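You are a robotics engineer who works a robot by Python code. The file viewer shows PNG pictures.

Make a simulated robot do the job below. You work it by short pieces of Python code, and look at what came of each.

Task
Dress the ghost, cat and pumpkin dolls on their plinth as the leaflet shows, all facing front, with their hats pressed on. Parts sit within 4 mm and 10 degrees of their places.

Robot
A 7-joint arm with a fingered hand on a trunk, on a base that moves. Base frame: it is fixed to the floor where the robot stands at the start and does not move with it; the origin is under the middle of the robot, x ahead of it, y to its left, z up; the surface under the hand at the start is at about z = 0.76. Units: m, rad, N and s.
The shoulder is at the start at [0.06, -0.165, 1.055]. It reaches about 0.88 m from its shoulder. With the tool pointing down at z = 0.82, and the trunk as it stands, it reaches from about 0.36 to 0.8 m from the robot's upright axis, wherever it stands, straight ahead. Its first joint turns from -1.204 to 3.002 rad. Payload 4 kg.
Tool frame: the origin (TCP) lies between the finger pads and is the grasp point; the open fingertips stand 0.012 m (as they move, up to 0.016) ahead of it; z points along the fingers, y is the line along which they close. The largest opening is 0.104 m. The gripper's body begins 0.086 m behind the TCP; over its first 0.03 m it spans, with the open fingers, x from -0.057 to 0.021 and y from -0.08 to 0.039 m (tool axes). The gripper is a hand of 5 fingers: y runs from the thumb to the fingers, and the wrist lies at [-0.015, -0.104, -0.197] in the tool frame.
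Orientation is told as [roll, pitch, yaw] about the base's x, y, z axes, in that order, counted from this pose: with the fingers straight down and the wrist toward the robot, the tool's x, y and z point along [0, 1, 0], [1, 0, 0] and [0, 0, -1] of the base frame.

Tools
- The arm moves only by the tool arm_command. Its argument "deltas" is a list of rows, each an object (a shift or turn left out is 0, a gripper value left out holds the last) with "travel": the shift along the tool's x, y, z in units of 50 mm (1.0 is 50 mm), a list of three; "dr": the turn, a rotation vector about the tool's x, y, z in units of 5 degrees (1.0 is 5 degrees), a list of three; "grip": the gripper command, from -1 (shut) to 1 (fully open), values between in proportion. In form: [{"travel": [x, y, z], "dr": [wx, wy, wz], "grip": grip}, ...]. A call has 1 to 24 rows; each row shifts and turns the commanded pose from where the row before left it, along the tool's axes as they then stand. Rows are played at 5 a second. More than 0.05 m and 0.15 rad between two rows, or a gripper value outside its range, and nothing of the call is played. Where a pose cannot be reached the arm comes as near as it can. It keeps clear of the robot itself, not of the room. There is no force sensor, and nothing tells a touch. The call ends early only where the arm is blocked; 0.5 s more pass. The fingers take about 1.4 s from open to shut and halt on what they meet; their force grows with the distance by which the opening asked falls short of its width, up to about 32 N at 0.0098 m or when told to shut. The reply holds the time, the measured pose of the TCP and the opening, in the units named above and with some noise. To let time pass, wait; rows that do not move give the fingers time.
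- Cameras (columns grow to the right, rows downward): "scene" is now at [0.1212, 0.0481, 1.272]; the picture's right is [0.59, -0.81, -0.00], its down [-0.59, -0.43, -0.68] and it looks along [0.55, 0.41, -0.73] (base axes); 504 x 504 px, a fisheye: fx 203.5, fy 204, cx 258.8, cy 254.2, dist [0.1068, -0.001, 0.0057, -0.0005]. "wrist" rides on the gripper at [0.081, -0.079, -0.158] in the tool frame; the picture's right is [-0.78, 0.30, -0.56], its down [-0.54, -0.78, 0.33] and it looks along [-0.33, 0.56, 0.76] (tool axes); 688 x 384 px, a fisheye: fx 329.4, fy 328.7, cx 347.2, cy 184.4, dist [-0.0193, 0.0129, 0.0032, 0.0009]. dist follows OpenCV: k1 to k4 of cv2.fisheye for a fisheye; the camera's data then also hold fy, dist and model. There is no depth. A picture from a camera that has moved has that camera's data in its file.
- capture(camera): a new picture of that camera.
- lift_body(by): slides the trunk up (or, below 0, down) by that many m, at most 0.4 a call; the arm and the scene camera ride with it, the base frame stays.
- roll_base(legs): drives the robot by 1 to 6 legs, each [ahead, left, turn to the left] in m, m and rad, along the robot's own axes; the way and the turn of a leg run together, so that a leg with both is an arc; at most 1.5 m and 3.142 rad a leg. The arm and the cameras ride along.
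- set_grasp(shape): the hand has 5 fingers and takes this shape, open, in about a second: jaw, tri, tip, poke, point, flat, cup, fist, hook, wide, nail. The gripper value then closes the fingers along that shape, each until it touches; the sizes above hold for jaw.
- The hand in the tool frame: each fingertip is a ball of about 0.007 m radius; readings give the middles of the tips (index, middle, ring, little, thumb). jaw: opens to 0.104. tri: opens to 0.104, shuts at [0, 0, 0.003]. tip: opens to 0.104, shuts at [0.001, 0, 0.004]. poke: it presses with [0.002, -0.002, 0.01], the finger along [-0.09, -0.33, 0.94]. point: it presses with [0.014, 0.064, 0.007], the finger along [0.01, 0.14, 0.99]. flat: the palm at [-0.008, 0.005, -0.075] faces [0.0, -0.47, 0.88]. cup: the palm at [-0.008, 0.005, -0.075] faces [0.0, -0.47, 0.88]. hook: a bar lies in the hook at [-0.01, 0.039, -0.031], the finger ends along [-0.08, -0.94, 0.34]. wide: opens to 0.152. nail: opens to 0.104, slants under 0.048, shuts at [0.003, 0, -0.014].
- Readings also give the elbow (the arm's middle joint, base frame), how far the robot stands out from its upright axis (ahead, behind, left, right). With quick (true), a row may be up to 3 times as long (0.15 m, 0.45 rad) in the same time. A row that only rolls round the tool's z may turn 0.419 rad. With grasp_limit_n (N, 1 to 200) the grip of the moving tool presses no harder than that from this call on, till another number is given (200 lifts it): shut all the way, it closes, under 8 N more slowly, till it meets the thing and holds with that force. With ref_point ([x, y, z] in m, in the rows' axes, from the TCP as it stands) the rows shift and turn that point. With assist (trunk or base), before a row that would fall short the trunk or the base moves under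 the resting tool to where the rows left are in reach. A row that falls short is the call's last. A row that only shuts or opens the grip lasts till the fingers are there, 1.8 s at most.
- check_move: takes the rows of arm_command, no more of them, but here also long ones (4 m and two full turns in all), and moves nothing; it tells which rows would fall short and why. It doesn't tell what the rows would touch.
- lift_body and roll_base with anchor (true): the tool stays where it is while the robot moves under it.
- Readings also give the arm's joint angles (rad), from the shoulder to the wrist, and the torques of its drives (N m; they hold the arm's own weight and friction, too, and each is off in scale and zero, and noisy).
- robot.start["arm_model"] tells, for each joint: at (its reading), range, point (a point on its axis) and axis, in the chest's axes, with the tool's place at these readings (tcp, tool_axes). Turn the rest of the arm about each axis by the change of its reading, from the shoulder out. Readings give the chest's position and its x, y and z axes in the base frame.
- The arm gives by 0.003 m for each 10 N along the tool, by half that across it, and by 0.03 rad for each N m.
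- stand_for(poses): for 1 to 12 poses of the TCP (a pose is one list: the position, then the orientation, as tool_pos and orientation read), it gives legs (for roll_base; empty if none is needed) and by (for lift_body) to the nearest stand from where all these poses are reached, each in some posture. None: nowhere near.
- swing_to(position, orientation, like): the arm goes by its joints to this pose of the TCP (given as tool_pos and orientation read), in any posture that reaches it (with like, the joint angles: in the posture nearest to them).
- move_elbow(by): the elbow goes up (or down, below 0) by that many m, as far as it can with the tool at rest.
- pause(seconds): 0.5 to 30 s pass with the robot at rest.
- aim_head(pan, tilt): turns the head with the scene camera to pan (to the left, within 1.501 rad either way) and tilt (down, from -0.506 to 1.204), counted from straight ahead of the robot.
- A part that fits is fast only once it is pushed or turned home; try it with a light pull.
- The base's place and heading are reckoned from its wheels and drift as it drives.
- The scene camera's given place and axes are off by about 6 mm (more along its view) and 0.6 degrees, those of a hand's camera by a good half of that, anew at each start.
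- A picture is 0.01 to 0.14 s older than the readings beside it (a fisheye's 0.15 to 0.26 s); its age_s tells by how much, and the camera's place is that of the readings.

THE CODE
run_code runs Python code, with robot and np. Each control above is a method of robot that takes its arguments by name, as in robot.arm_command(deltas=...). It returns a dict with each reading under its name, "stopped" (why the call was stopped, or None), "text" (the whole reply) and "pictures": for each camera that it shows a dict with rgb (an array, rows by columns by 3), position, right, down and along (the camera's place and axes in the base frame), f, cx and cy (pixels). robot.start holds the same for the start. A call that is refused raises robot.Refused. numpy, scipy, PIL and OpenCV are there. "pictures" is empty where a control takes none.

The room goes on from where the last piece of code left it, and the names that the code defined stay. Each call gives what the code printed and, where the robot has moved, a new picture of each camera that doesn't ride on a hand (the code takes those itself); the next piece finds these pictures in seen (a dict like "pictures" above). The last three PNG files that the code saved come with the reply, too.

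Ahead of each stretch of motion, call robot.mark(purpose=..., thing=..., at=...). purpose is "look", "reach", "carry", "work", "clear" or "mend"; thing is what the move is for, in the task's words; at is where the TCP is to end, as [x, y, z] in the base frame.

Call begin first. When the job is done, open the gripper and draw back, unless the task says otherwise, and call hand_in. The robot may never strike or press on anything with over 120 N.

Request:
begin()

```text
The code runs in /workdir/runs/start0.
clock: 0.0
tool_pos: [0.517, 0.0647, 1.0033]
orientation: [0.002, 0.001, -0.001]
width: 0.1036
shape: jaw
fingertips: [[0.0063, 0.0577, 0.0017], [-0.0111, 0.0588, 0.0038], [-0.0282, 0.0598, -0.0004], [-0.0435, 0.0574, -0.0191], [0.0004, -0.0592, 0.0021]]
joint angles: [1.681, 0.312, -1.246, 1.822, -2.044, 1.815, -1.777]
joint torques: [12.39, -0.31, 8.19, -0.44, -0.96, -0.61, 0.08]
elbow: [0.3891, -0.2499, 1.0987]
trunk travel left (down, up): [-0.55, 0.36]
robot x, y, heading: [0.0043, -0.0001, -0.003]
stands out: [0.594, 0.24, 0.24, 0.319]
chest position: [0.0023, -0.0009, 1.0549]
chest axes: [[1.0, 0.0, -0.0029], [0.0, 1.0, 0.0013], [0.0029, -0.0013, 1.0]]
head pan, tilt: [0.635, 0.817]
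at 0 s; pictures: scene
```

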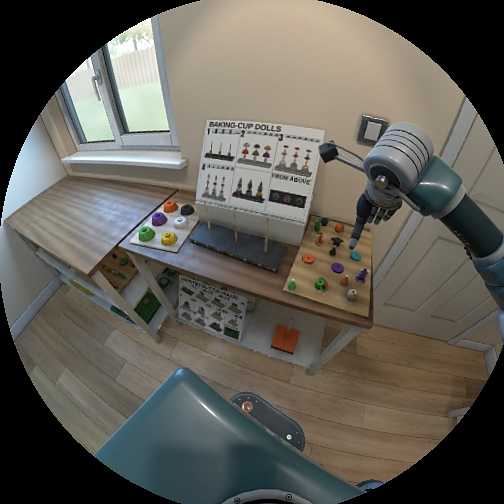

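```python
import cv2, os
from PIL import Image
print(robot.start.keys())
print(robot.start['arm_model'])
s = robot.capture(camera='scene'); w = robot.capture(camera='wrist')
print(s['text'])
ps = s['pictures']['scene']; pw = w['pictures']['wrist']
print({k:v for k,v in ps.items() if k!='rgb'})
print({k:v for k,v in pw.items() if k!='rgb'})
def crop(p, box, sc, name):
    im = p['rgb'] if isinstance(p,dict) else p
    x0,y0,x1,y1 = box
    c = cv2.resize(np.ascontiguousarray(im[y0:y1,x0:x1]), None, fx=sc, fy=sc, interpolation=cv2.INTER_CUBIC)
    Image.fromarray(c).save(name)
crop(ps,(120,110,390,330),5,'a.png')
crop(pw,(0,0,688,384),2,'b.png')
print(os.getcwd())
```

```text
dict_keys(['stopped', 'text', 'clock', 'tool_pos', 'orientation', 'width', 'shape', 'fingertips', 'joint angles', 'joint torques', 'elbow', 'trunk travel left (down, up)', 'robot x, y, heading', 'stands out', 'chest position', 'chest axes', 'head pan, tilt', 'pictures', 'arm_model'])
{'at': [1.68005, 0.31294, -1.24599, 1.8223, -2.04326, 1.81549, -1.7764], 'range': [[-1.15192, 2.96706], [-0.40143, 2.56563], [-2.56563, 2.56563], [0.03491, 2.51327], [-2.86234, 2.86234], [-2.00713, 2.00713], [-3.00197, 3.00197]], 'point': [[0.057, -0.0937, 0.0002], [0.057, -0.1637, 0.0003], [0.1534, -0.1951, 0.0112], [0.3835, -0.2503, 0.0436], [0.4042, -0.1544, 0.0793], [0.4066, 0.0524, 0.1469], [0.4399, 0.0523, 0.1032]], 'axis': [[0.0, -1.0, 0.0013], [0.1119, -0.0013, -0.9937], [0.9454, -0.3078, 0.1069], [-0.2037, -0.3025, 0.9311], [0.0109, 0.9503, 0.3111], [-0.779, 0.2031, -0.5932], [0.6056, -0.0013, -0.7958]], 'slides': [False, False, False, False, False, False, False], 'tcp': [0.512, 0.067, -0.0498], 'tool_axes': [[0.0, 1.0, -0.0016], [1.0, 0.0, 0.0047], [0.0047, -0.0016, -1.0]]}
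taken
{'position': array([0.1212, 0.0481, 1.272 ]), 'right': array([ 0.5928, -0.8053, -0.0027]), 'down': array([-0.5894, -0.4315, -0.683 ]), 'along': array([ 0.5488,  0.4065, -0.7305]), 'f': 203.5, 'cx': 258.8, 'cy': 254.2, 'fy': 204.0, 'dist': array([ 0.1068, -0.001 ,  0.0057, -0.0005]), 'model': 'fisheye', 'age_s': 0.219}
{'position': array([0.4402, 0.1456, 1.1605]), 'right': array([ 0.2964, -0.7768,  0.5557]), 'down': array([-0.7775, -0.5342, -0.3321]), 'along': array([ 0.5547, -0.3336, -0.7622]), 'f': 329.4, 'cx': 347.2, 'cy': 184.4, 'fy': 328.7, 'dist': array([-0.0193,  0.0129,  0.0032,  0.0009]), 'model': 'fisheye', 'age_s': 0.245}
/workdir/runs/start0
at 0 s; pictures: a.png, b.png
```

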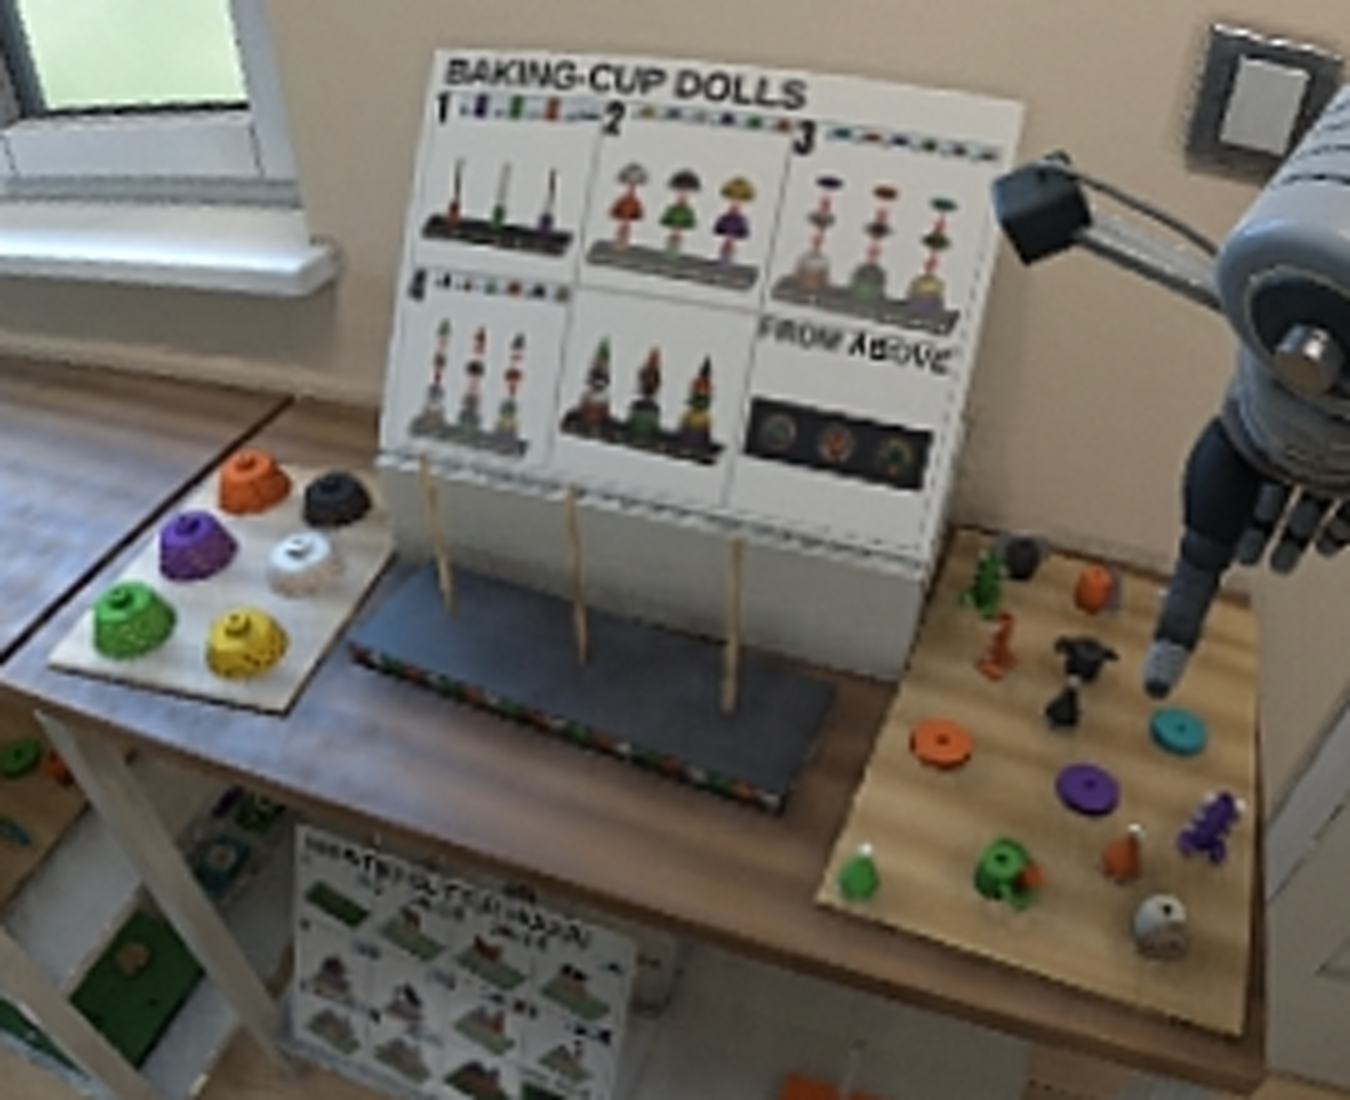

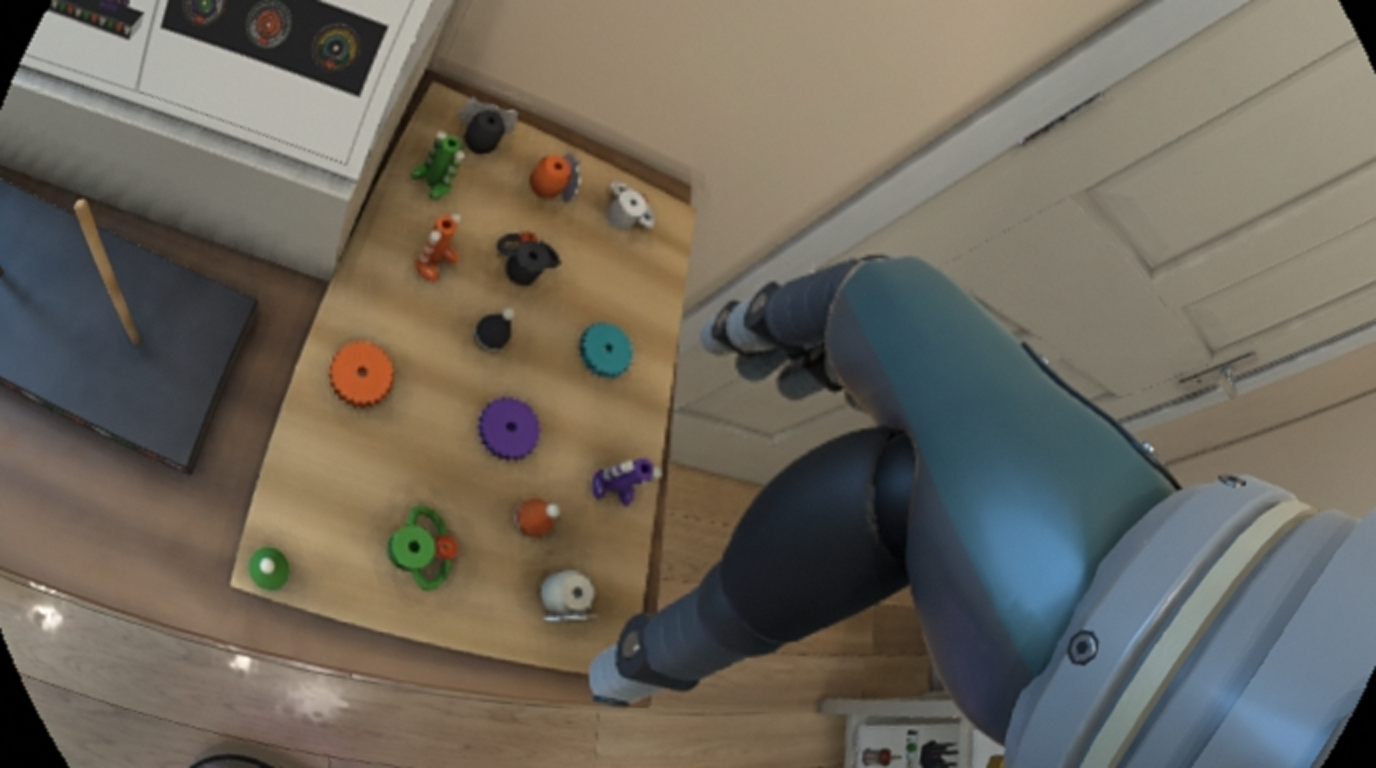

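```python
def cap(cam, n=1):
    ims=[]; P=[]
    for i in range(n):
        r = robot.capture(camera=cam); p = r['pictures'][cam]
        ims.append(p['rgb'].astype(np.float32)); P.append(p)
    p = dict(P[-1]); p['rgb']=np.clip(np.mean(ims,0)+0.5,0,255).astype(np.uint8)
    for k in ['position','right','down','along']:
        p[k]=np.mean([q[k] for q in P],0)
    p['std']=float(np.std(ims,0).mean()); p['reply']={k:v for k,v in r.items() if k!='pictures'}
    return p
def camR(p):
    M=np.array([p['right'],p['down'],p['along']]).T
    u,s,vt=np.linalg.svd(M); return u@vt
def proj(p,X):
    X=np.asarray(X,float); sh=X.shape[:-1]; X=X.reshape(-1,3)
    c=(X-p['position'])@camR(p)
    r=np.hypot(c[:,0],c[:,1]); th=np.arctan2(r,c[:,2]); k=p['dist']
    td=th*(1+k[0]*th**2+k[1]*th**4+k[2]*th**6+k[3]*th**8)
    r=np.maximum(r,1e-12)
    return np.stack([p['f']*td*c[:,0]/r+p['cx'],p['fy']*td*c[:,1]/r+p['cy']],-1).reshape(sh+(2,))
def ray(p,uv):
    uv=np.asarray(uv,float); sh=uv.shape[:-1]; uv=uv.reshape(-1,2)
    x=(uv[:,0]-p['cx'])/p['f']; y=(uv[:,1]-p['cy'])/p['fy']; td=np.hypot(x,y); k=p['dist']; th=td.copy()
    for i in range(12):
        g=th*(1+k[0]*th**2+k[1]*th**4+k[2]*th**6+k[3]*th**8)-td
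        th-=g/(1+3*k[0]*th**2+5*k[1]*th**4+7*k[2]*th**6+9*k[3]*th**8)
    td=np.maximum(td,1e-12)
    c=np.stack([np.sin(th)*x/td,np.sin(th)*y/td,np.cos(th)],-1)
    return (c@camR(p).T).reshape(sh+(3,))
def onz(p,uv,z):
    d=ray(p,uv); t=(z-p['position'][2])/d[...,2]
    return p['position']+d*t[...,None]
def tri(obs):
    A=np.zeros((3,3)); b=np.zeros(3)
    for p,uv in obs:
        d=ray(p,uv); M=np.eye(3)-np.outer(d,d); A+=M; b+=M@p['position']
    X=np.linalg.solve(A,b)
    return X,[np.round(proj(p,X)-np.array(uv),2) for p,uv in obs]
def view(p,target,halfw,halfh=None,n=900,up=(0,0,1)):
    # perspective view looking at target; halfw in m at the target
    halfh=halfh or halfw
    t=np.array(target,float); a=t-p['position']; a/=np.linalg.norm(a)
    r=np.cross(a,up); r/=np.linalg.norm(r); d=np.cross(a,r)
    m=int(n*halfh/halfw)
    U,V=np.meshgrid(np.linspace(-halfw,halfw,n),np.linspace(-halfh,halfh,m))
    uv=proj(p,t+U[...,None]*r+V[...,None]*d).astype(np.float32)
    return cv2.remap(p['rgb'],uv[...,0],uv[...,1],cv2.INTER_CUBIC)
def ortho(p,x0,x1,y0,y1,z,ppm=3000):
    X,Y=np.meshgrid(np.arange(x1,x0,-1/ppm),np.arange(y1,y0,-1/ppm),indexing='ij')
    uv=proj(p,np.stack([X,Y,np.full_like(X,z)],-1)).astype(np.float32)
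    return cv2.remap(p['rgb'],uv[...,0],uv[...,1],cv2.INTER_CUBIC)
def save(im,name): Image.fromarray(im).save(name)
S0=cap('scene',16); W0=cap('wrist',16)
print(S0['std'],W0['std'],S0['reply'])
save(view(S0,S0['position']+0.7*ray(S0,[260,175]),0.25,0.2,1400),'a.png')
crop(W0,(100,20,360,360),4,'b.png')
save(ortho(S0,0.3,0.85,-0.1,0.9,0.765,1500),'c.png')
```

```text
0.6876661777496338 4.702652454376221 {'stopped': None, 'text': 'taken', 'taken': ''}
at 0 s; pictures: a.png, b.png, c.png
```

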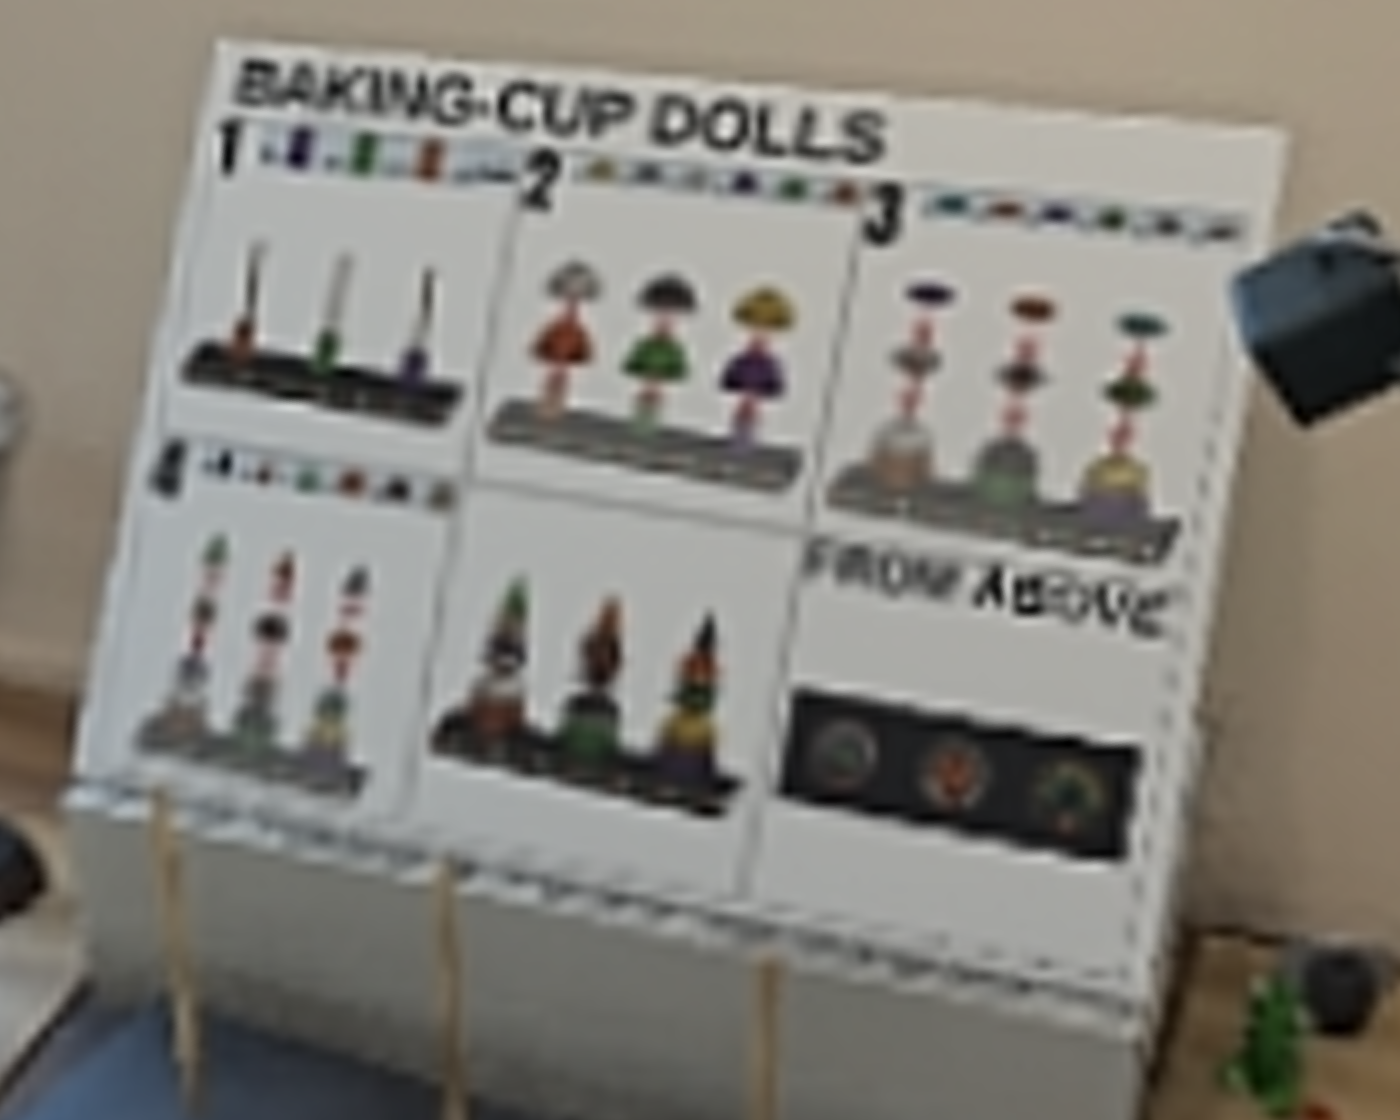

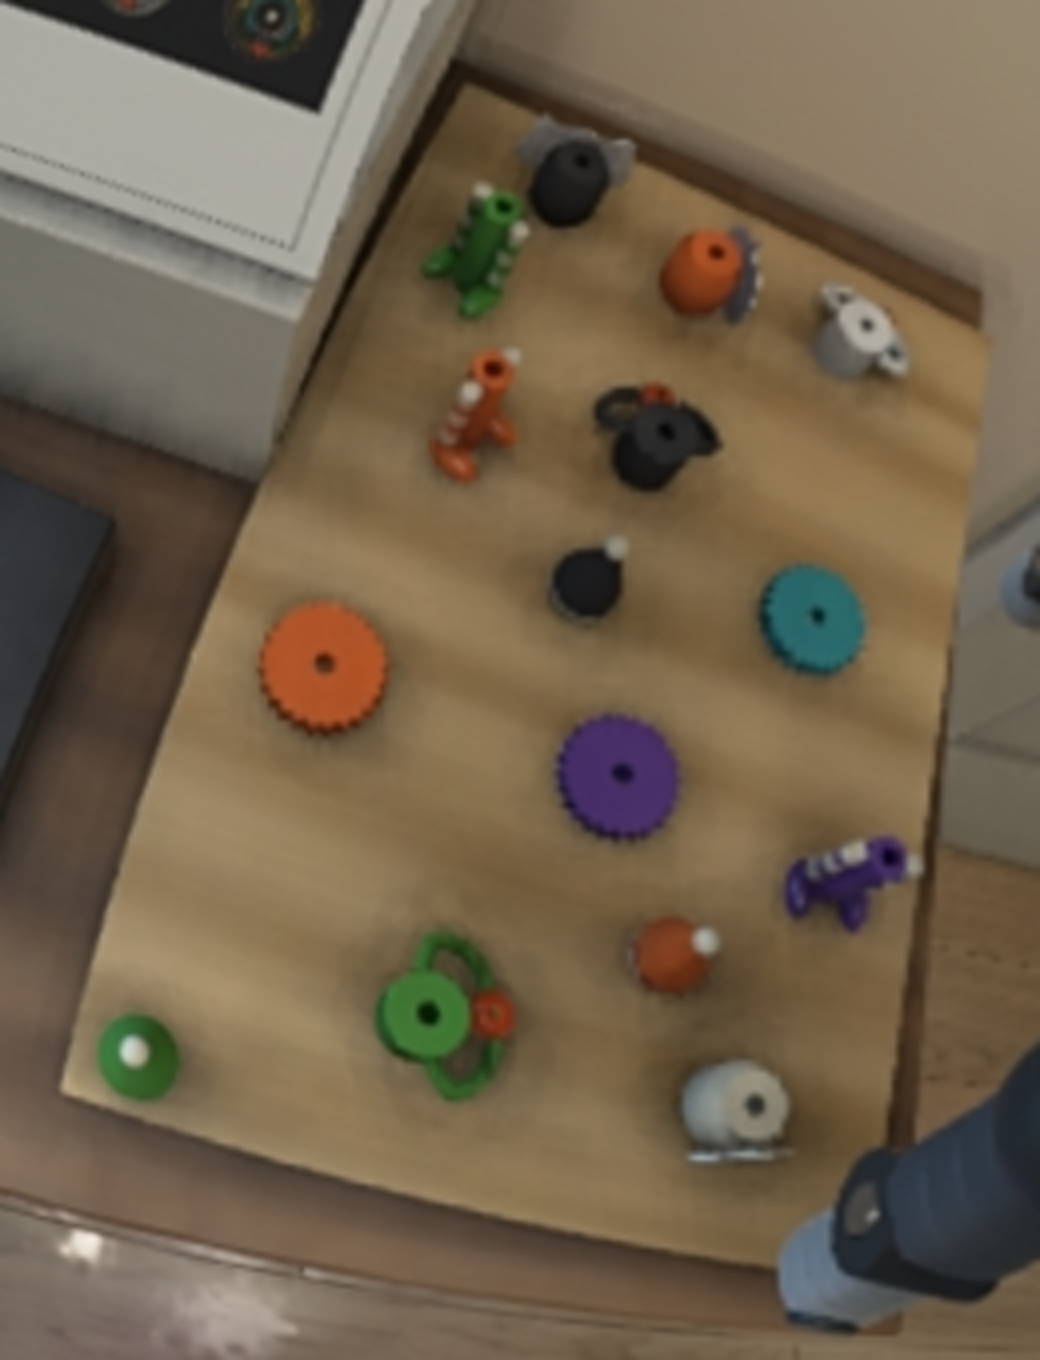

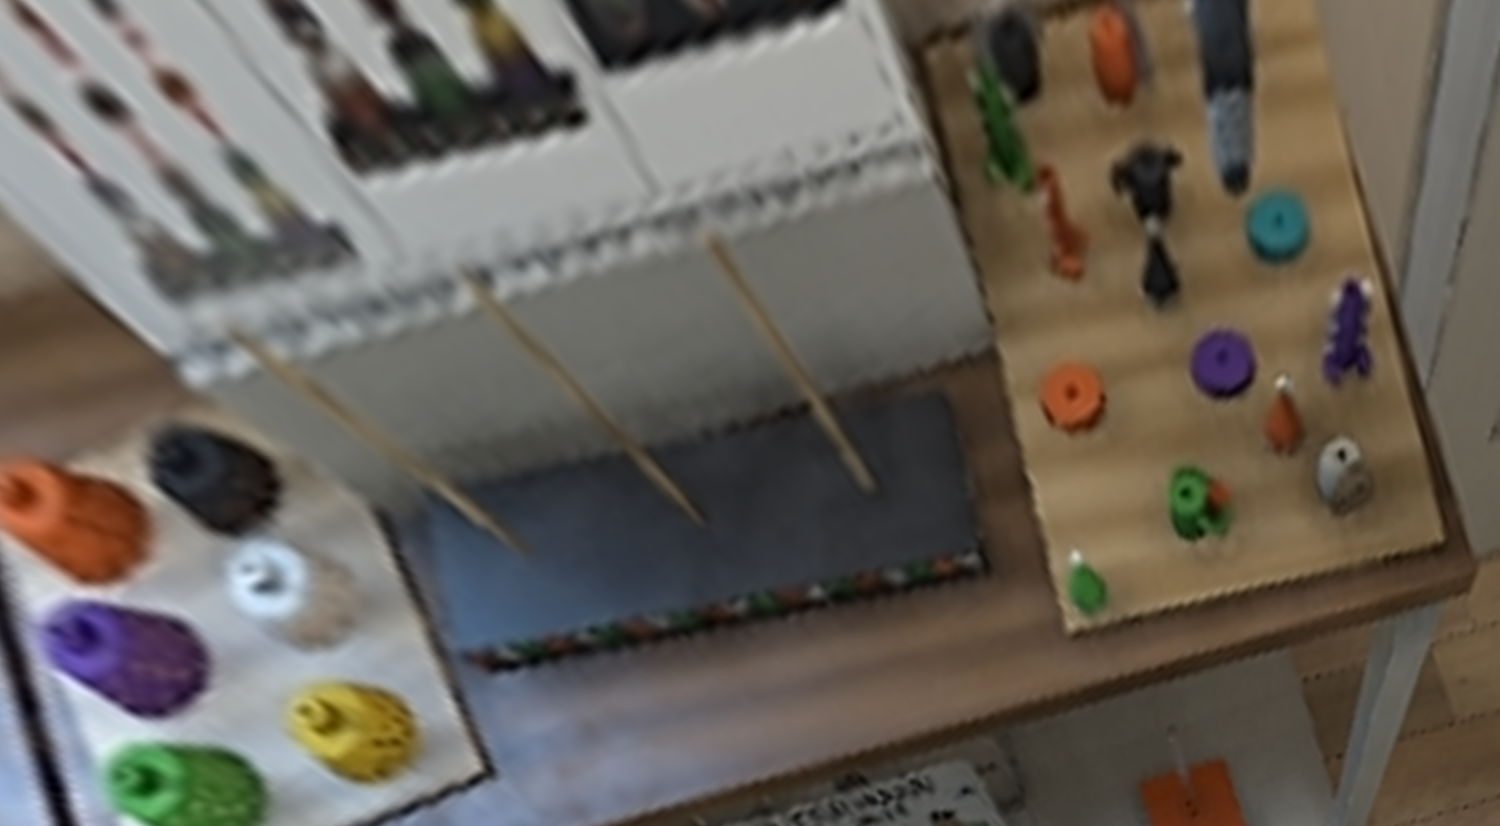

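```python
from PIL import ImageDraw
def gcrop(p, box, sc, name=None, step=10, marks=None, gamma=1.0, lines=None):
    im = p['rgb'] if isinstance(p,dict) else p
    x0,y0,x1,y1 = [int(v) for v in box]
    # output pixel (i) <-> source coord x0 + i/sc
    M=np.array([[1/sc,0,x0],[0,1/sc,y0]],float)
    c=cv2.warpAffine(im,M,(int((x1-x0)*sc),int((y1-y0)*sc)),flags=cv2.INTER_CUBIC|cv2.WARP_INVERSE_MAP)
    if gamma!=1: c=(255*(c/255.)**gamma).astype(np.uint8)
    I=Image.fromarray(c); d=ImageDraw.Draw(I)
    if step:
        for x in range(-(-x0//step)*step,x1,step):
            d.line([((x-x0)*sc,0),((x-x0)*sc,8)],fill=(255,255,0)); d.text(((x-x0)*sc+2,8),str(x),fill=(255,255,0))
        for y in range(-(-y0//step)*step,y1,step):
            d.line([(0,(y-y0)*sc),(8,(y-y0)*sc)],fill=(255,255,0)); d.text((9,(y-y0)*sc-5),str(y),fill=(255,255,0))
    if lines is not None:
        for L,col in lines:
            d.line([((u-x0)*sc,(v-y0)*sc) for u,v in L],fill=col,width=1)
    if marks is not None:
        for m in marks:
            u,v=(m[0]-x0)*sc,(m[1]-y0)*sc
            d.line([(u-5,v),(u+5,v)],fill=(255,0,255)); d.line([(u,v-5),(u,v+5)],fill=(255,0,255))
    if name: I.save(name)
    return np.array(I)
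gcrop(S0,(275,205,385,325),10,'a.png',gamma=0.8)
gcrop(S0,(120,185,300,285),8,'b.png',gamma=0.8)
gcrop(W0,(0,0,200,260),5,'c.png',gamma=0.8)
```

```text
at 0 s; pictures: a.png, b.png, c.png
```

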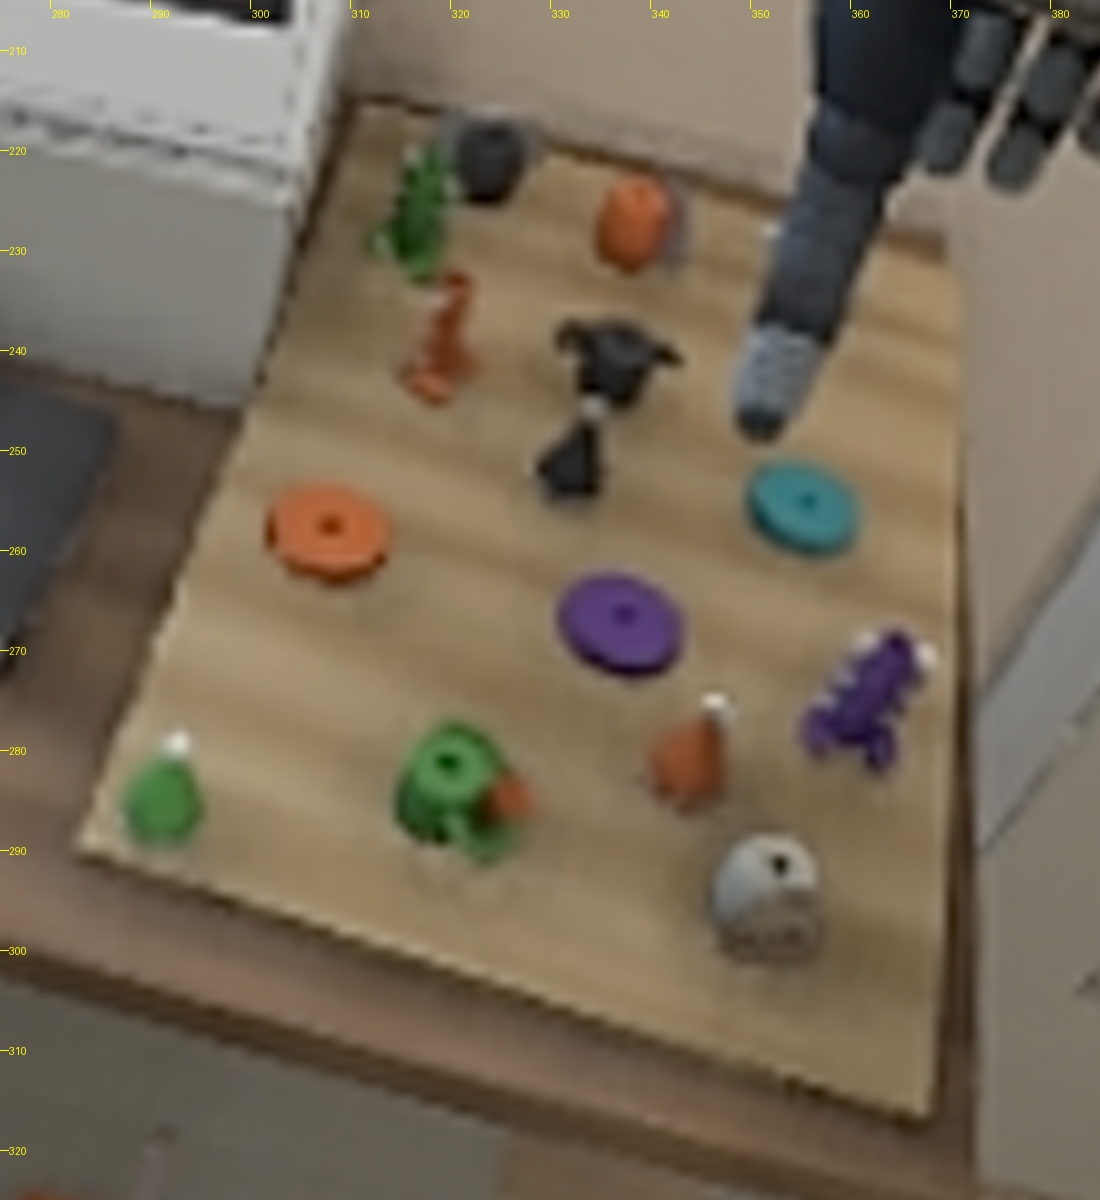

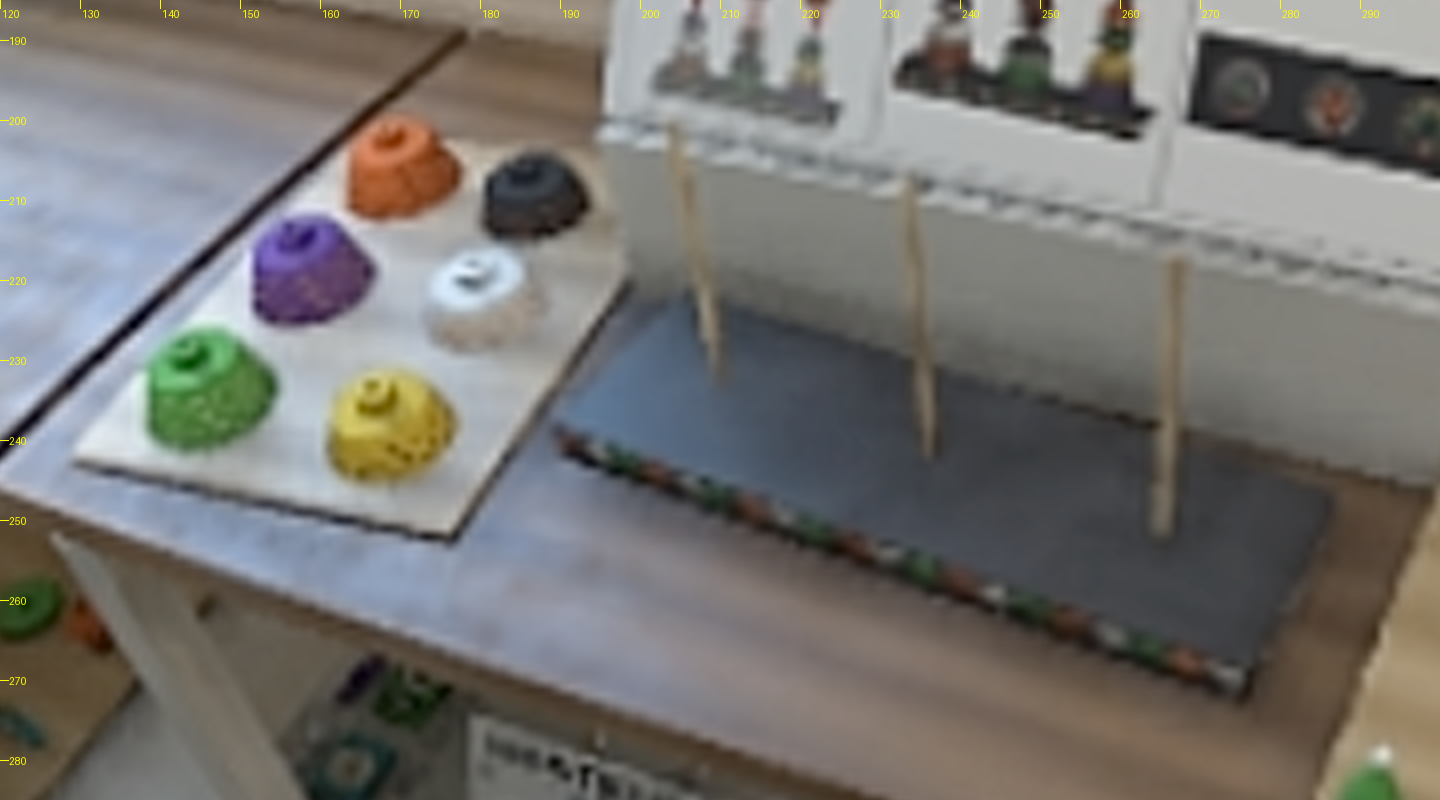

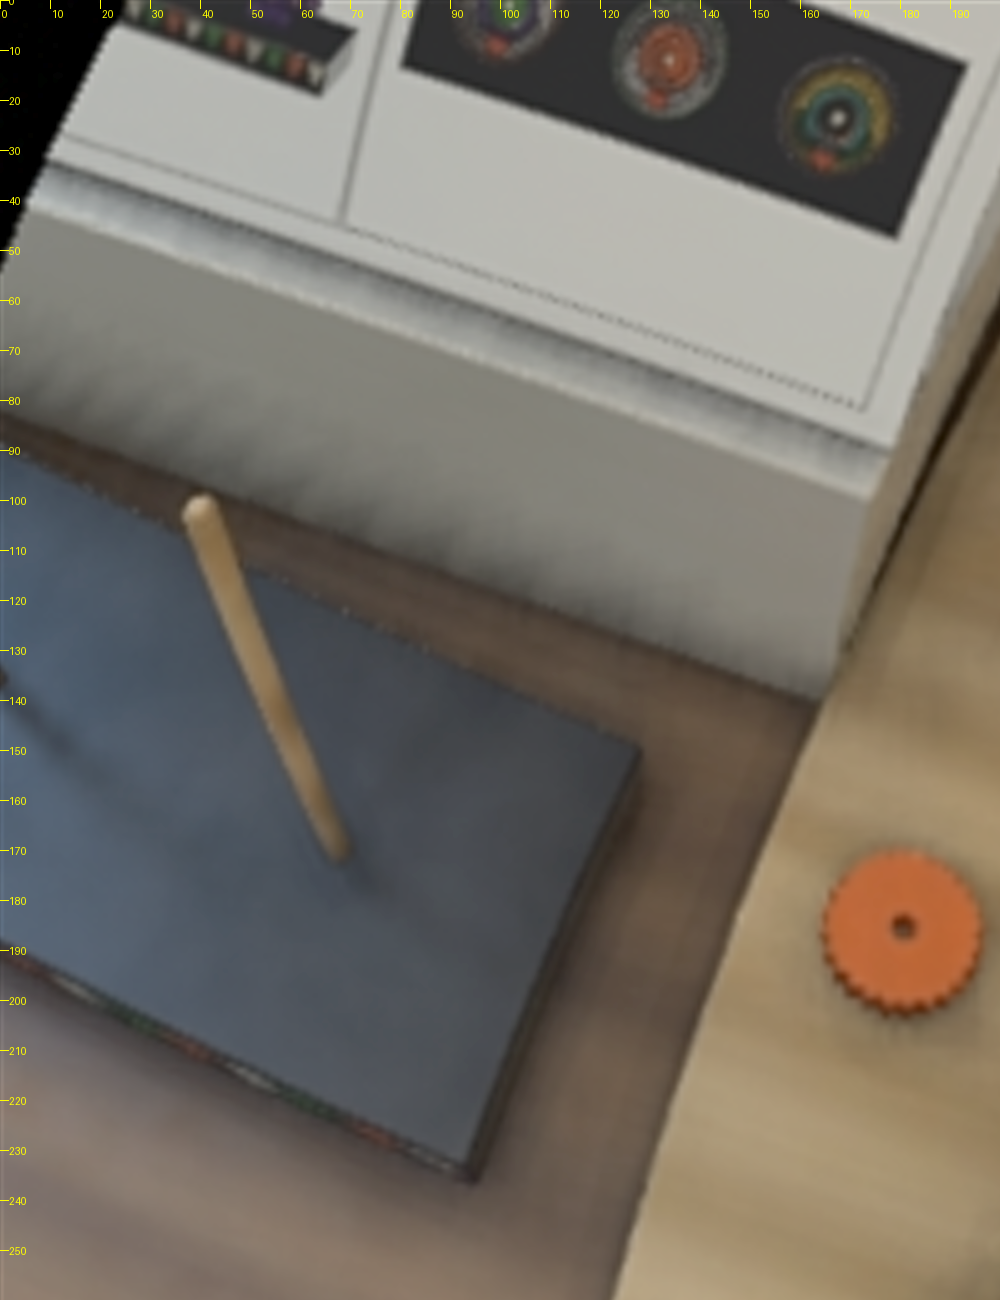

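```python
np.set_printoptions(precision=4,suppress=True,linewidth=160)
def w4(x,y): return (100+(x+0.5)/4-0.5, 20+(y+0.5)/4-0.5)
def s10(x,y): return (275+x/10,205+y/10)
def s8(x,y): return (120+x/8,185+y/8)
pairs={
'col_o':(s10(330,525),w4(324,663)),
'col_p':(s10(625,615),w4(622,773)),
'col_t':(s10(808,501),w4(817,615)),
'hat_g':(s10(178,742),w4(133,1051)),
'hat_o':(s10(715,706),w4(705,940)),
'hat_k':(s10(594,407),w4(616,547)),
'tor_g':(s10(448,763),w4(428,1013)),
'head_w':(s10(780,865),w4(755,1104)),
'leg_p':(s10(898,645),w4(889,857)),
'leg_o':(s10(456,282),w4(493,368)),
'leg_g':(s10(434,160),w4(504,207)),
'head_o':(s10(640,190),w4(716,251)),
'head_k':(s10(492,133),w4(581,161)),
'tor_k':(s10(618,340),w4(666,431)),
'trayFL':(s10(78,845),w4(62,1087)),
'trayBL':(s10(358,105),w4(470,83)),
'stickR_tip':(s8(1176,262),(40,102)),
'stickR_base':(s8(1161,533),(67.4,170.5)),
'plinth_BR':(s8(1333,494),(128,149.5)),
'plinth_FR':(s8(1250,678),(94,234)),
'box_R_bot':(s10(243,408),(164,141)),
'box_R_top':(s10(290,205),(174,99)),
}
for k,(a,b) in pairs.items():
    X,e=tri([(S0,a),(W0,b)]); print(k,X,e)
for k,a,z in [('stM',s8(929,455),0.775),('stL',s8(718,378),0.775),('plFL',s8(556,428),0.775),('plBL',s8(680,298),0.775)]:
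    print(k,onz(S0,a,z))
for k,a in [('cup_o',s8(392,130)),('cup_k',s8(527,165)),('cup_p',s8(298,228)),('cup_w',s8(474,262)),('cup_g',s8(190,347)),('cup_y',s8(375,389))]:
    print(k,onz(S0,a,0.80))
```

```text
col_o [0.5784 0.1816 0.7767] [array([0.42, 0.09]), array([-1.08, -0.31])]
col_p [0.6003 0.0834 0.7779] [array([ 0.35, -0.01]), array([-0.88, -0.06])]
col_t [0.6927 0.0471 0.7752] [array([ 0.27, -0.06]), array([-0.67,  0.04])]
hat_g [0.4491 0.1707 0.8081] [array([0.34, 0.11]), array([-0.94, -0.27])]
hat_o [0.5564 0.0444 0.806 ] [array([ 0.48, -0.05]), array([-1.22, -0.  ])]
hat_k [0.6494 0.1235 0.8101] [array([ 0.32, -0.01]), array([-0.85, -0.08])]
tor_g [0.5006 0.1052 0.7923] [array([0.48, 0.05]), array([-1.24, -0.18])]
head_w [0.5214 0.0072 0.7964] [array([ 0.44, -0.05]), array([-1.07,  0.03])]
leg_p [0.6073 0.0029 0.8131] [array([ 0.38, -0.1 ]), array([-0.94,  0.09])]
leg_o [0.6784 0.1882 0.8105] [array([0.31, 0.04]), array([-0.82, -0.2 ])]
leg_g [0.7284 0.2202 0.8186] [array([0.49, 0.07]), array([-1.28, -0.38])]
head_o [0.7763 0.1521 0.8087] [array([ 0.46, -0.07]), array([-1.2 , -0.05])]
head_k [0.7792 0.214  0.8041] [array([0.57, 0.03]), array([-1.46, -0.32])]
tor_k [0.7067 0.1304 0.7946] [array([ 0.73, -0.07]), array([-1.89, -0.11])]
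trayFL [0.43   0.1873 0.7641] [array([0.39, 0.14]), array([-1.01, -0.31])]
trayBL [0.8227 0.2838 0.7597] [array([0.87, 0.2 ]), array([-2.06, -0.82])]
stickR_tip [0.5132 0.3083 0.921 ] [array([0.11, 0.11]), array([-0.36, -0.37])]
stickR_base [0.5108 0.3087 0.7823] [array([0.41, 0.27]), array([-1.11, -0.71])]
plinth_BR [0.5772 0.2636 0.7784] [array([0.62, 0.28]), array([-1.64, -0.82])]
plinth_FR [0.471  0.2385 0.7785] [array([0.39, 0.18]), array([-1.06, -0.46])]
box_R_bot [0.619  0.2347 0.7673] [array([0.55, 0.18]), array([-1.41, -0.56])]
box_R_top [0.6261 0.2356 0.855 ] [array([0.3 , 0.11]), array([-0.83, -0.39])]
stM [0.4952 0.4253 0.775 ]
stL [0.4763 0.5419 0.775 ]
plFL [0.4066 0.5799 0.775 ]
plBL [0.5081 0.6034 0.775 ]
cup_o [0.4995 0.8371 0.8   ]
cup_k [0.5206 0.7355 0.8   ]
cup_p [0.411  0.8001 0.8   ]
cup_w [0.448  0.6877 0.8   ]
cup_g [0.3193 0.7607 0.8   ]
cup_y [0.3582 0.648  0.8   ]
at 0 s; pictures: none, as the robot has not moved
```

```python
W0=cap('wrist',40)
P0={k:tri([(S0,a),(W0,b)])[0] for k,(a,b) in pairs.items()}
P0['tor_w']=onz(W0,w4(866,326),0.793)
H=np.radians(13.3); Fv=np.array([np.cos(H),np.sin(H),0]); Lv=np.array([-np.sin(H),np.cos(H),0])
def label(im,t):
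    I=Image.fromarray(im); ImageDraw.Draw(I).text((4,4),t,fill=(255,255,0)); return np.array(I)
def gam(im,g): return (255*(im/255.)**g).astype(np.uint8)
tiles=[]
for k in ['leg_o','leg_g','leg_p','tor_w','tor_k','tor_g','head_w','head_k','head_o']:
    c=P0[k].copy(); c[2]=(c[2]+0.765)/2
    tiles.append(label(gam(view(W0,c,0.038,n=450,up=Fv),0.75),k))
save(np.vstack([np.hstack(tiles[i:i+3]) for i in (0,3,6)]),'a.png')
for k,X in P0.items(): print(k, np.round([X@Fv,X@Lv,X[2]],4))
```

```text
col_o [0.6046 0.0437 0.7767]
col_p [ 0.6034 -0.0569  0.7779]
col_t [ 0.6849 -0.1135  0.7752]
hat_g [0.4763 0.0628 0.8081]
hat_o [ 0.5517 -0.0848  0.806 ]
hat_k [ 0.6604 -0.0292  0.8101]
tor_g [ 0.5114 -0.0128  0.7923]
head_w [ 0.5091 -0.1129  0.7964]
leg_p [ 0.5916 -0.1369  0.8131]
leg_o [0.7035 0.0271 0.8105]
leg_g [0.7595 0.0467 0.8186]
head_o [ 0.7905 -0.0306  0.8087]
head_k [0.8075 0.029  0.8041]
tor_k [ 0.7178 -0.0357  0.7946]
trayFL [0.4615 0.0834 0.7641]
trayBL [0.8659 0.0869 0.7597]
stickR_tip [0.5703 0.182  0.921 ]
stickR_base [0.5681 0.1829 0.7823]
plinth_BR [0.6224 0.1238 0.7784]
plinth_FR [0.5132 0.1237 0.7785]
box_R_bot [0.6564 0.086  0.7673]
box_R_top [0.6635 0.0852 0.855 ]
tor_w [ 0.805  -0.1025  0.793 ]
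at 0 s; pictures: a.png
```

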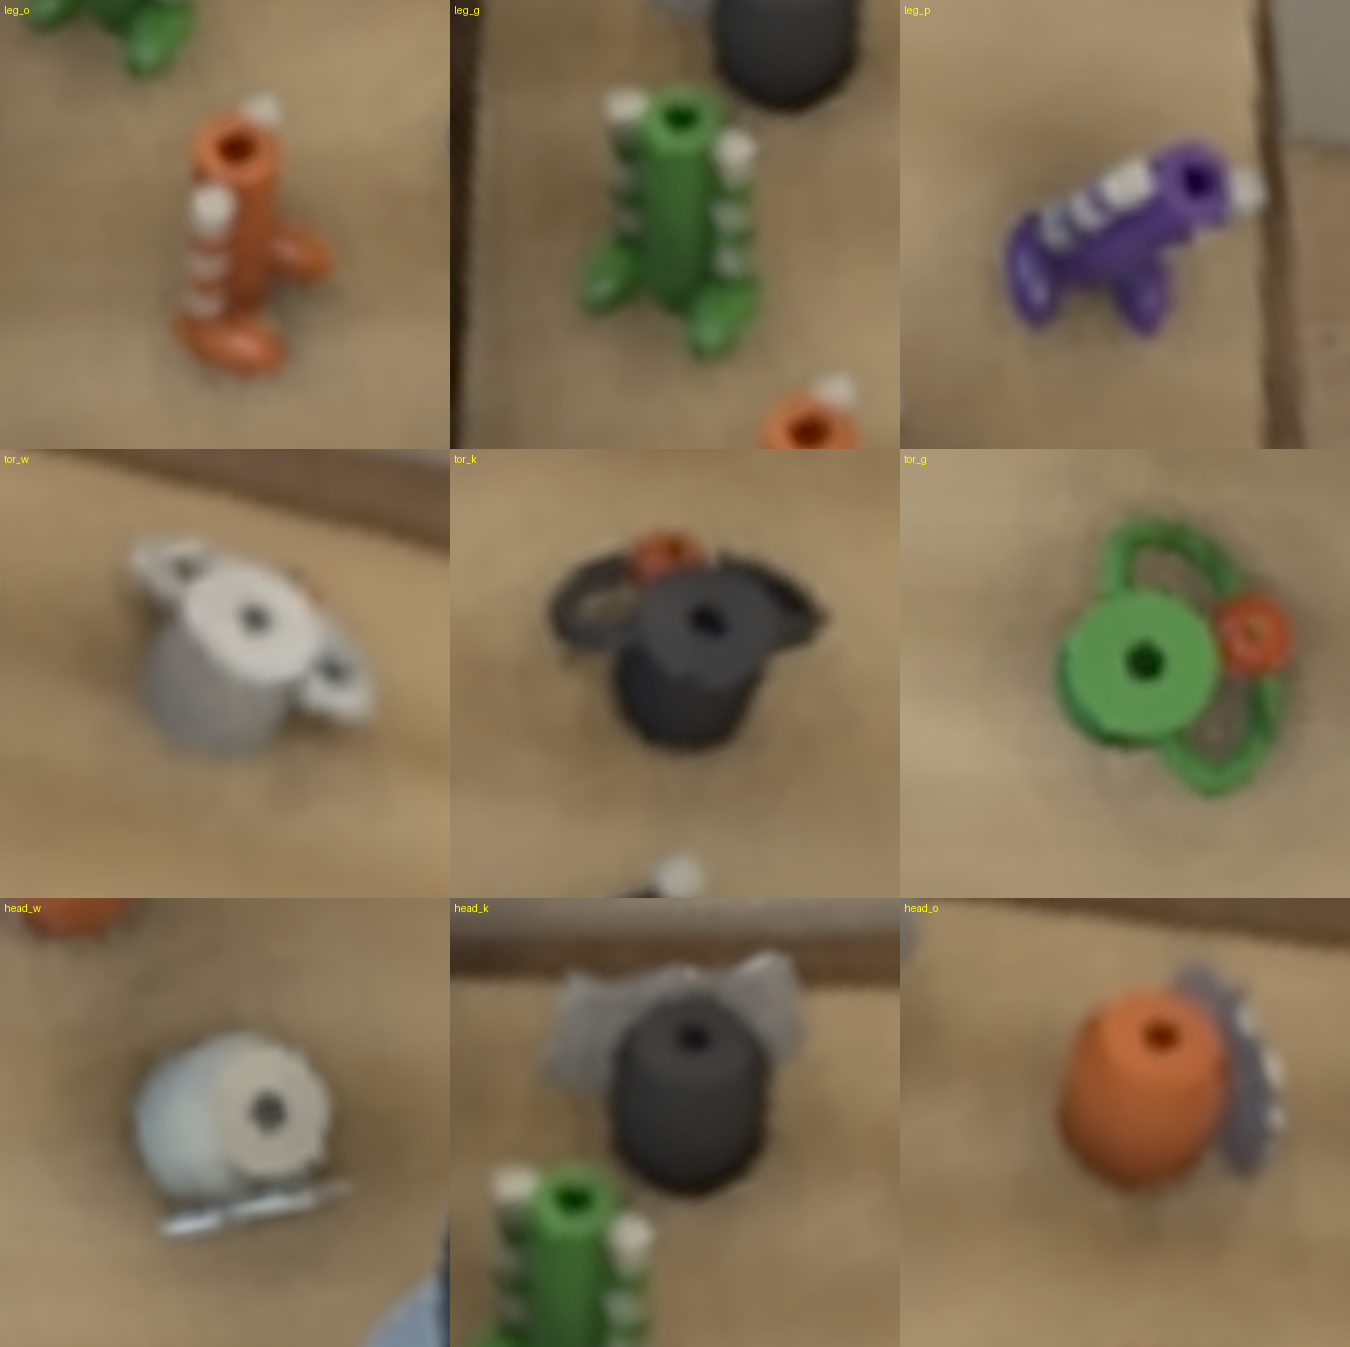

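```python
from scipy.spatial.transform import Rotation as Rot
from scipy.optimize import least_squares
AM=robot.start['arm_model']
q0=np.array(AM['at']); QR=np.array(AM['range']); AP=np.array(AM['point']); AX=np.array(AM['axis']); AX/=np.linalg.norm(AX,axis=1)[:,None]
def orthon(M):
    u,s,vt=np.linalg.svd(M); return u@vt
T0p=np.array(AM['tcp']); T0R=orthon(np.array(AM['tool_axes']).T)
def rv(v): return cv2.Rodrigues(np.asarray(v,float))[0]
def fk(q,full=False):
    R=np.eye(3); t=np.zeros(3); ps=[]; axs=[]
    for i in range(7):
        ps.append(R@AP[i]+t); axs.append(R@AX[i])
        Ri=rv(AX[i]*(q[i]-q0[i])); t=R@(AP[i]-Ri@AP[i])+t; R=R@Ri
    p=R@T0p+t
    return (p,R@T0R,np.array(ps),np.array(axs)) if full else (p,R@T0R)
def logR(R): return cv2.Rodrigues(R)[0].ravel()
def ik(p,R,q,margin=0.06,it=60,center=0.0):
    q=np.array(q,float); lo=QR[:,0]+margin; hi=QR[:,1]-margin; mid=QR.mean(1); rng=(QR[:,1]-QR[:,0])/2
    for i in range(it):
        pp,RR,ps,axs=fk(q,True); e=np.r_[p-pp,0.25*logR(R@RR.T)]
        if np.linalg.norm(e)<2e-4 and (center==0 or i>12): break
        J=np.vstack([np.cross(axs,pp-ps).T,0.25*axs.T]); Wt=np.ones(7)
        for _ in range(3):
            Jw=J*Wt; Ji=Jw.T@np.linalg.inv(Jw@Jw.T+1e-4*np.eye(6)); dq=Ji@e
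            if center: 
                u=(q-mid)/rng; dq=dq+Wt*((np.eye(7)-Ji@Jw)@(-center*u**3*Wt))
            b=((q<=lo+1e-6)&(dq<0))|((q>=hi-1e-6)&(dq>0))
            if not (b&(Wt>0)).any(): break
            Wt[b]=0
        m=np.abs(dq).max()
        if m>0.3: dq*=0.3/m
        q=np.clip(q+dq,lo,hi)
    pp,RR=fk(q); return q,np.linalg.norm(np.r_[p-pp,0.25*logR(R@RR.T)])
RD=np.array([[0,1,0],[1,0,0],[0,0,-1.]]).T
def Rz(a): return rv([0,0,a])
def toolR(psi,theta=0,pitch=0):
    # psi: heading of tool y (deg); theta: lean about tool y so that up=(sin,0,-cos) in tool axes
    return Rz(np.radians(psi))@RD@rv([0,np.radians(theta),0])@rv([np.radians(pitch),0,0])
print('up in tool',toolR(0,25).T@[0,0,1])
def psirange(a,b,z,theta,ba,bb,bz,bh=0):
    pc=Rz(-np.radians(bh))@np.array([a-ba,b-bb,z-bz]); out=[]
    q,e=ik(pc,toolR(30-bh,theta),q0,center=0.3,it=150)
    if e>1e-3: return None
    for sg in (-1,1):
        qq=q.copy(); last=30
        for ps in np.arange(30,30+sg*240,sg*10):
            qq,e=ik(pc,toolR(ps-bh,theta),qq,center=0.3)
            if e>1e-3: break
            last=ps
        out.append(int(last))
    return out
pts={'stR':(0.569,0.183,0.92),'stL':(0.569,0.413,0.92),'stLlow':(0.569,0.413,0.83),'head_k':(0.807,0.029,0.79),'tor_w':(0.79,-0.10,0.785),'leg_p':(0.592,-0.137,0.81),'cup_o':(0.666,0.685,0.80),'cup_g':(0.479,0.657,0.8)}
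for st in [(0.12,0.25,1.055),(0.12,0.4,1.055),(0.12,0.25,1.2),(0.12,0.4,1.2)]:
    for th in (0,25):
        print(st,th,{k:psirange(*v,th,*st) for k,v in pts.items()})
```

```text
up in tool [ 0.4226  0.     -0.9063]
(0.12, 0.25, 1.055) 0 {'stR': [-200, 50], 'stL': [-90, 70], 'stLlow': [-90, 70], 'head_k': None, 'tor_w': None, 'leg_p': None, 'cup_o': None, 'cup_g': None}
(0.12, 0.25, 1.055) 25 {'stR': [-200, 50], 'stL': [-90, 60], 'stLlow': [-90, 60], 'head_k': None, 'tor_w': None, 'leg_p': None, 'cup_o': None, 'cup_g': [20, 70]}
(0.12, 0.4, 1.055) 0 {'stR': [-200, 30], 'stL': [-200, 60], 'stLlow': [-200, 60], 'head_k': None, 'tor_w': None, 'leg_p': [-150, 70], 'cup_o': [0, 60], 'cup_g': [-10, 90]}
(0.12, 0.4, 1.055) 25 {'stR': [-30, 30], 'stL': [-200, 50], 'stLlow': [-200, 50], 'head_k': None, 'tor_w': None, 'leg_p': None, 'cup_o': [-40, 50], 'cup_g': [-30, 70]}
(0.12, 0.25, 1.2) 0 {'stR': [-200, 60], 'stL': [-100, 70], 'stLlow': [-90, 70], 'head_k': None, 'tor_w': None, 'leg_p': None, 'cup_o': None, 'cup_g': None}
(0.12, 0.25, 1.2) 25 {'stR': [-200, 40], 'stL': [-90, 60], 'stLlow': [-90, 50], 'head_k': None, 'tor_w': None, 'leg_p': None, 'cup_o': None, 'cup_g': [20, 60]}
(0.12, 0.4, 1.2) 0 {'stR': [-200, 30], 'stL': [-200, 60], 'stLlow': [-200, 70], 'head_k': None, 'tor_w': None, 'leg_p': None, 'cup_o': [10, 60], 'cup_g': [-20, 90]}
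(0.12, 0.4, 1.2) 25 {'stR': None, 'stL': [-200, 50], 'stLlow': [10, 40], 'head_k': None, 'tor_w': None, 'leg_p': None, 'cup_o': [-30, 40], 'cup_g': [30, 70]}
at 0 s; pictures: none, as the robot has not moved
```

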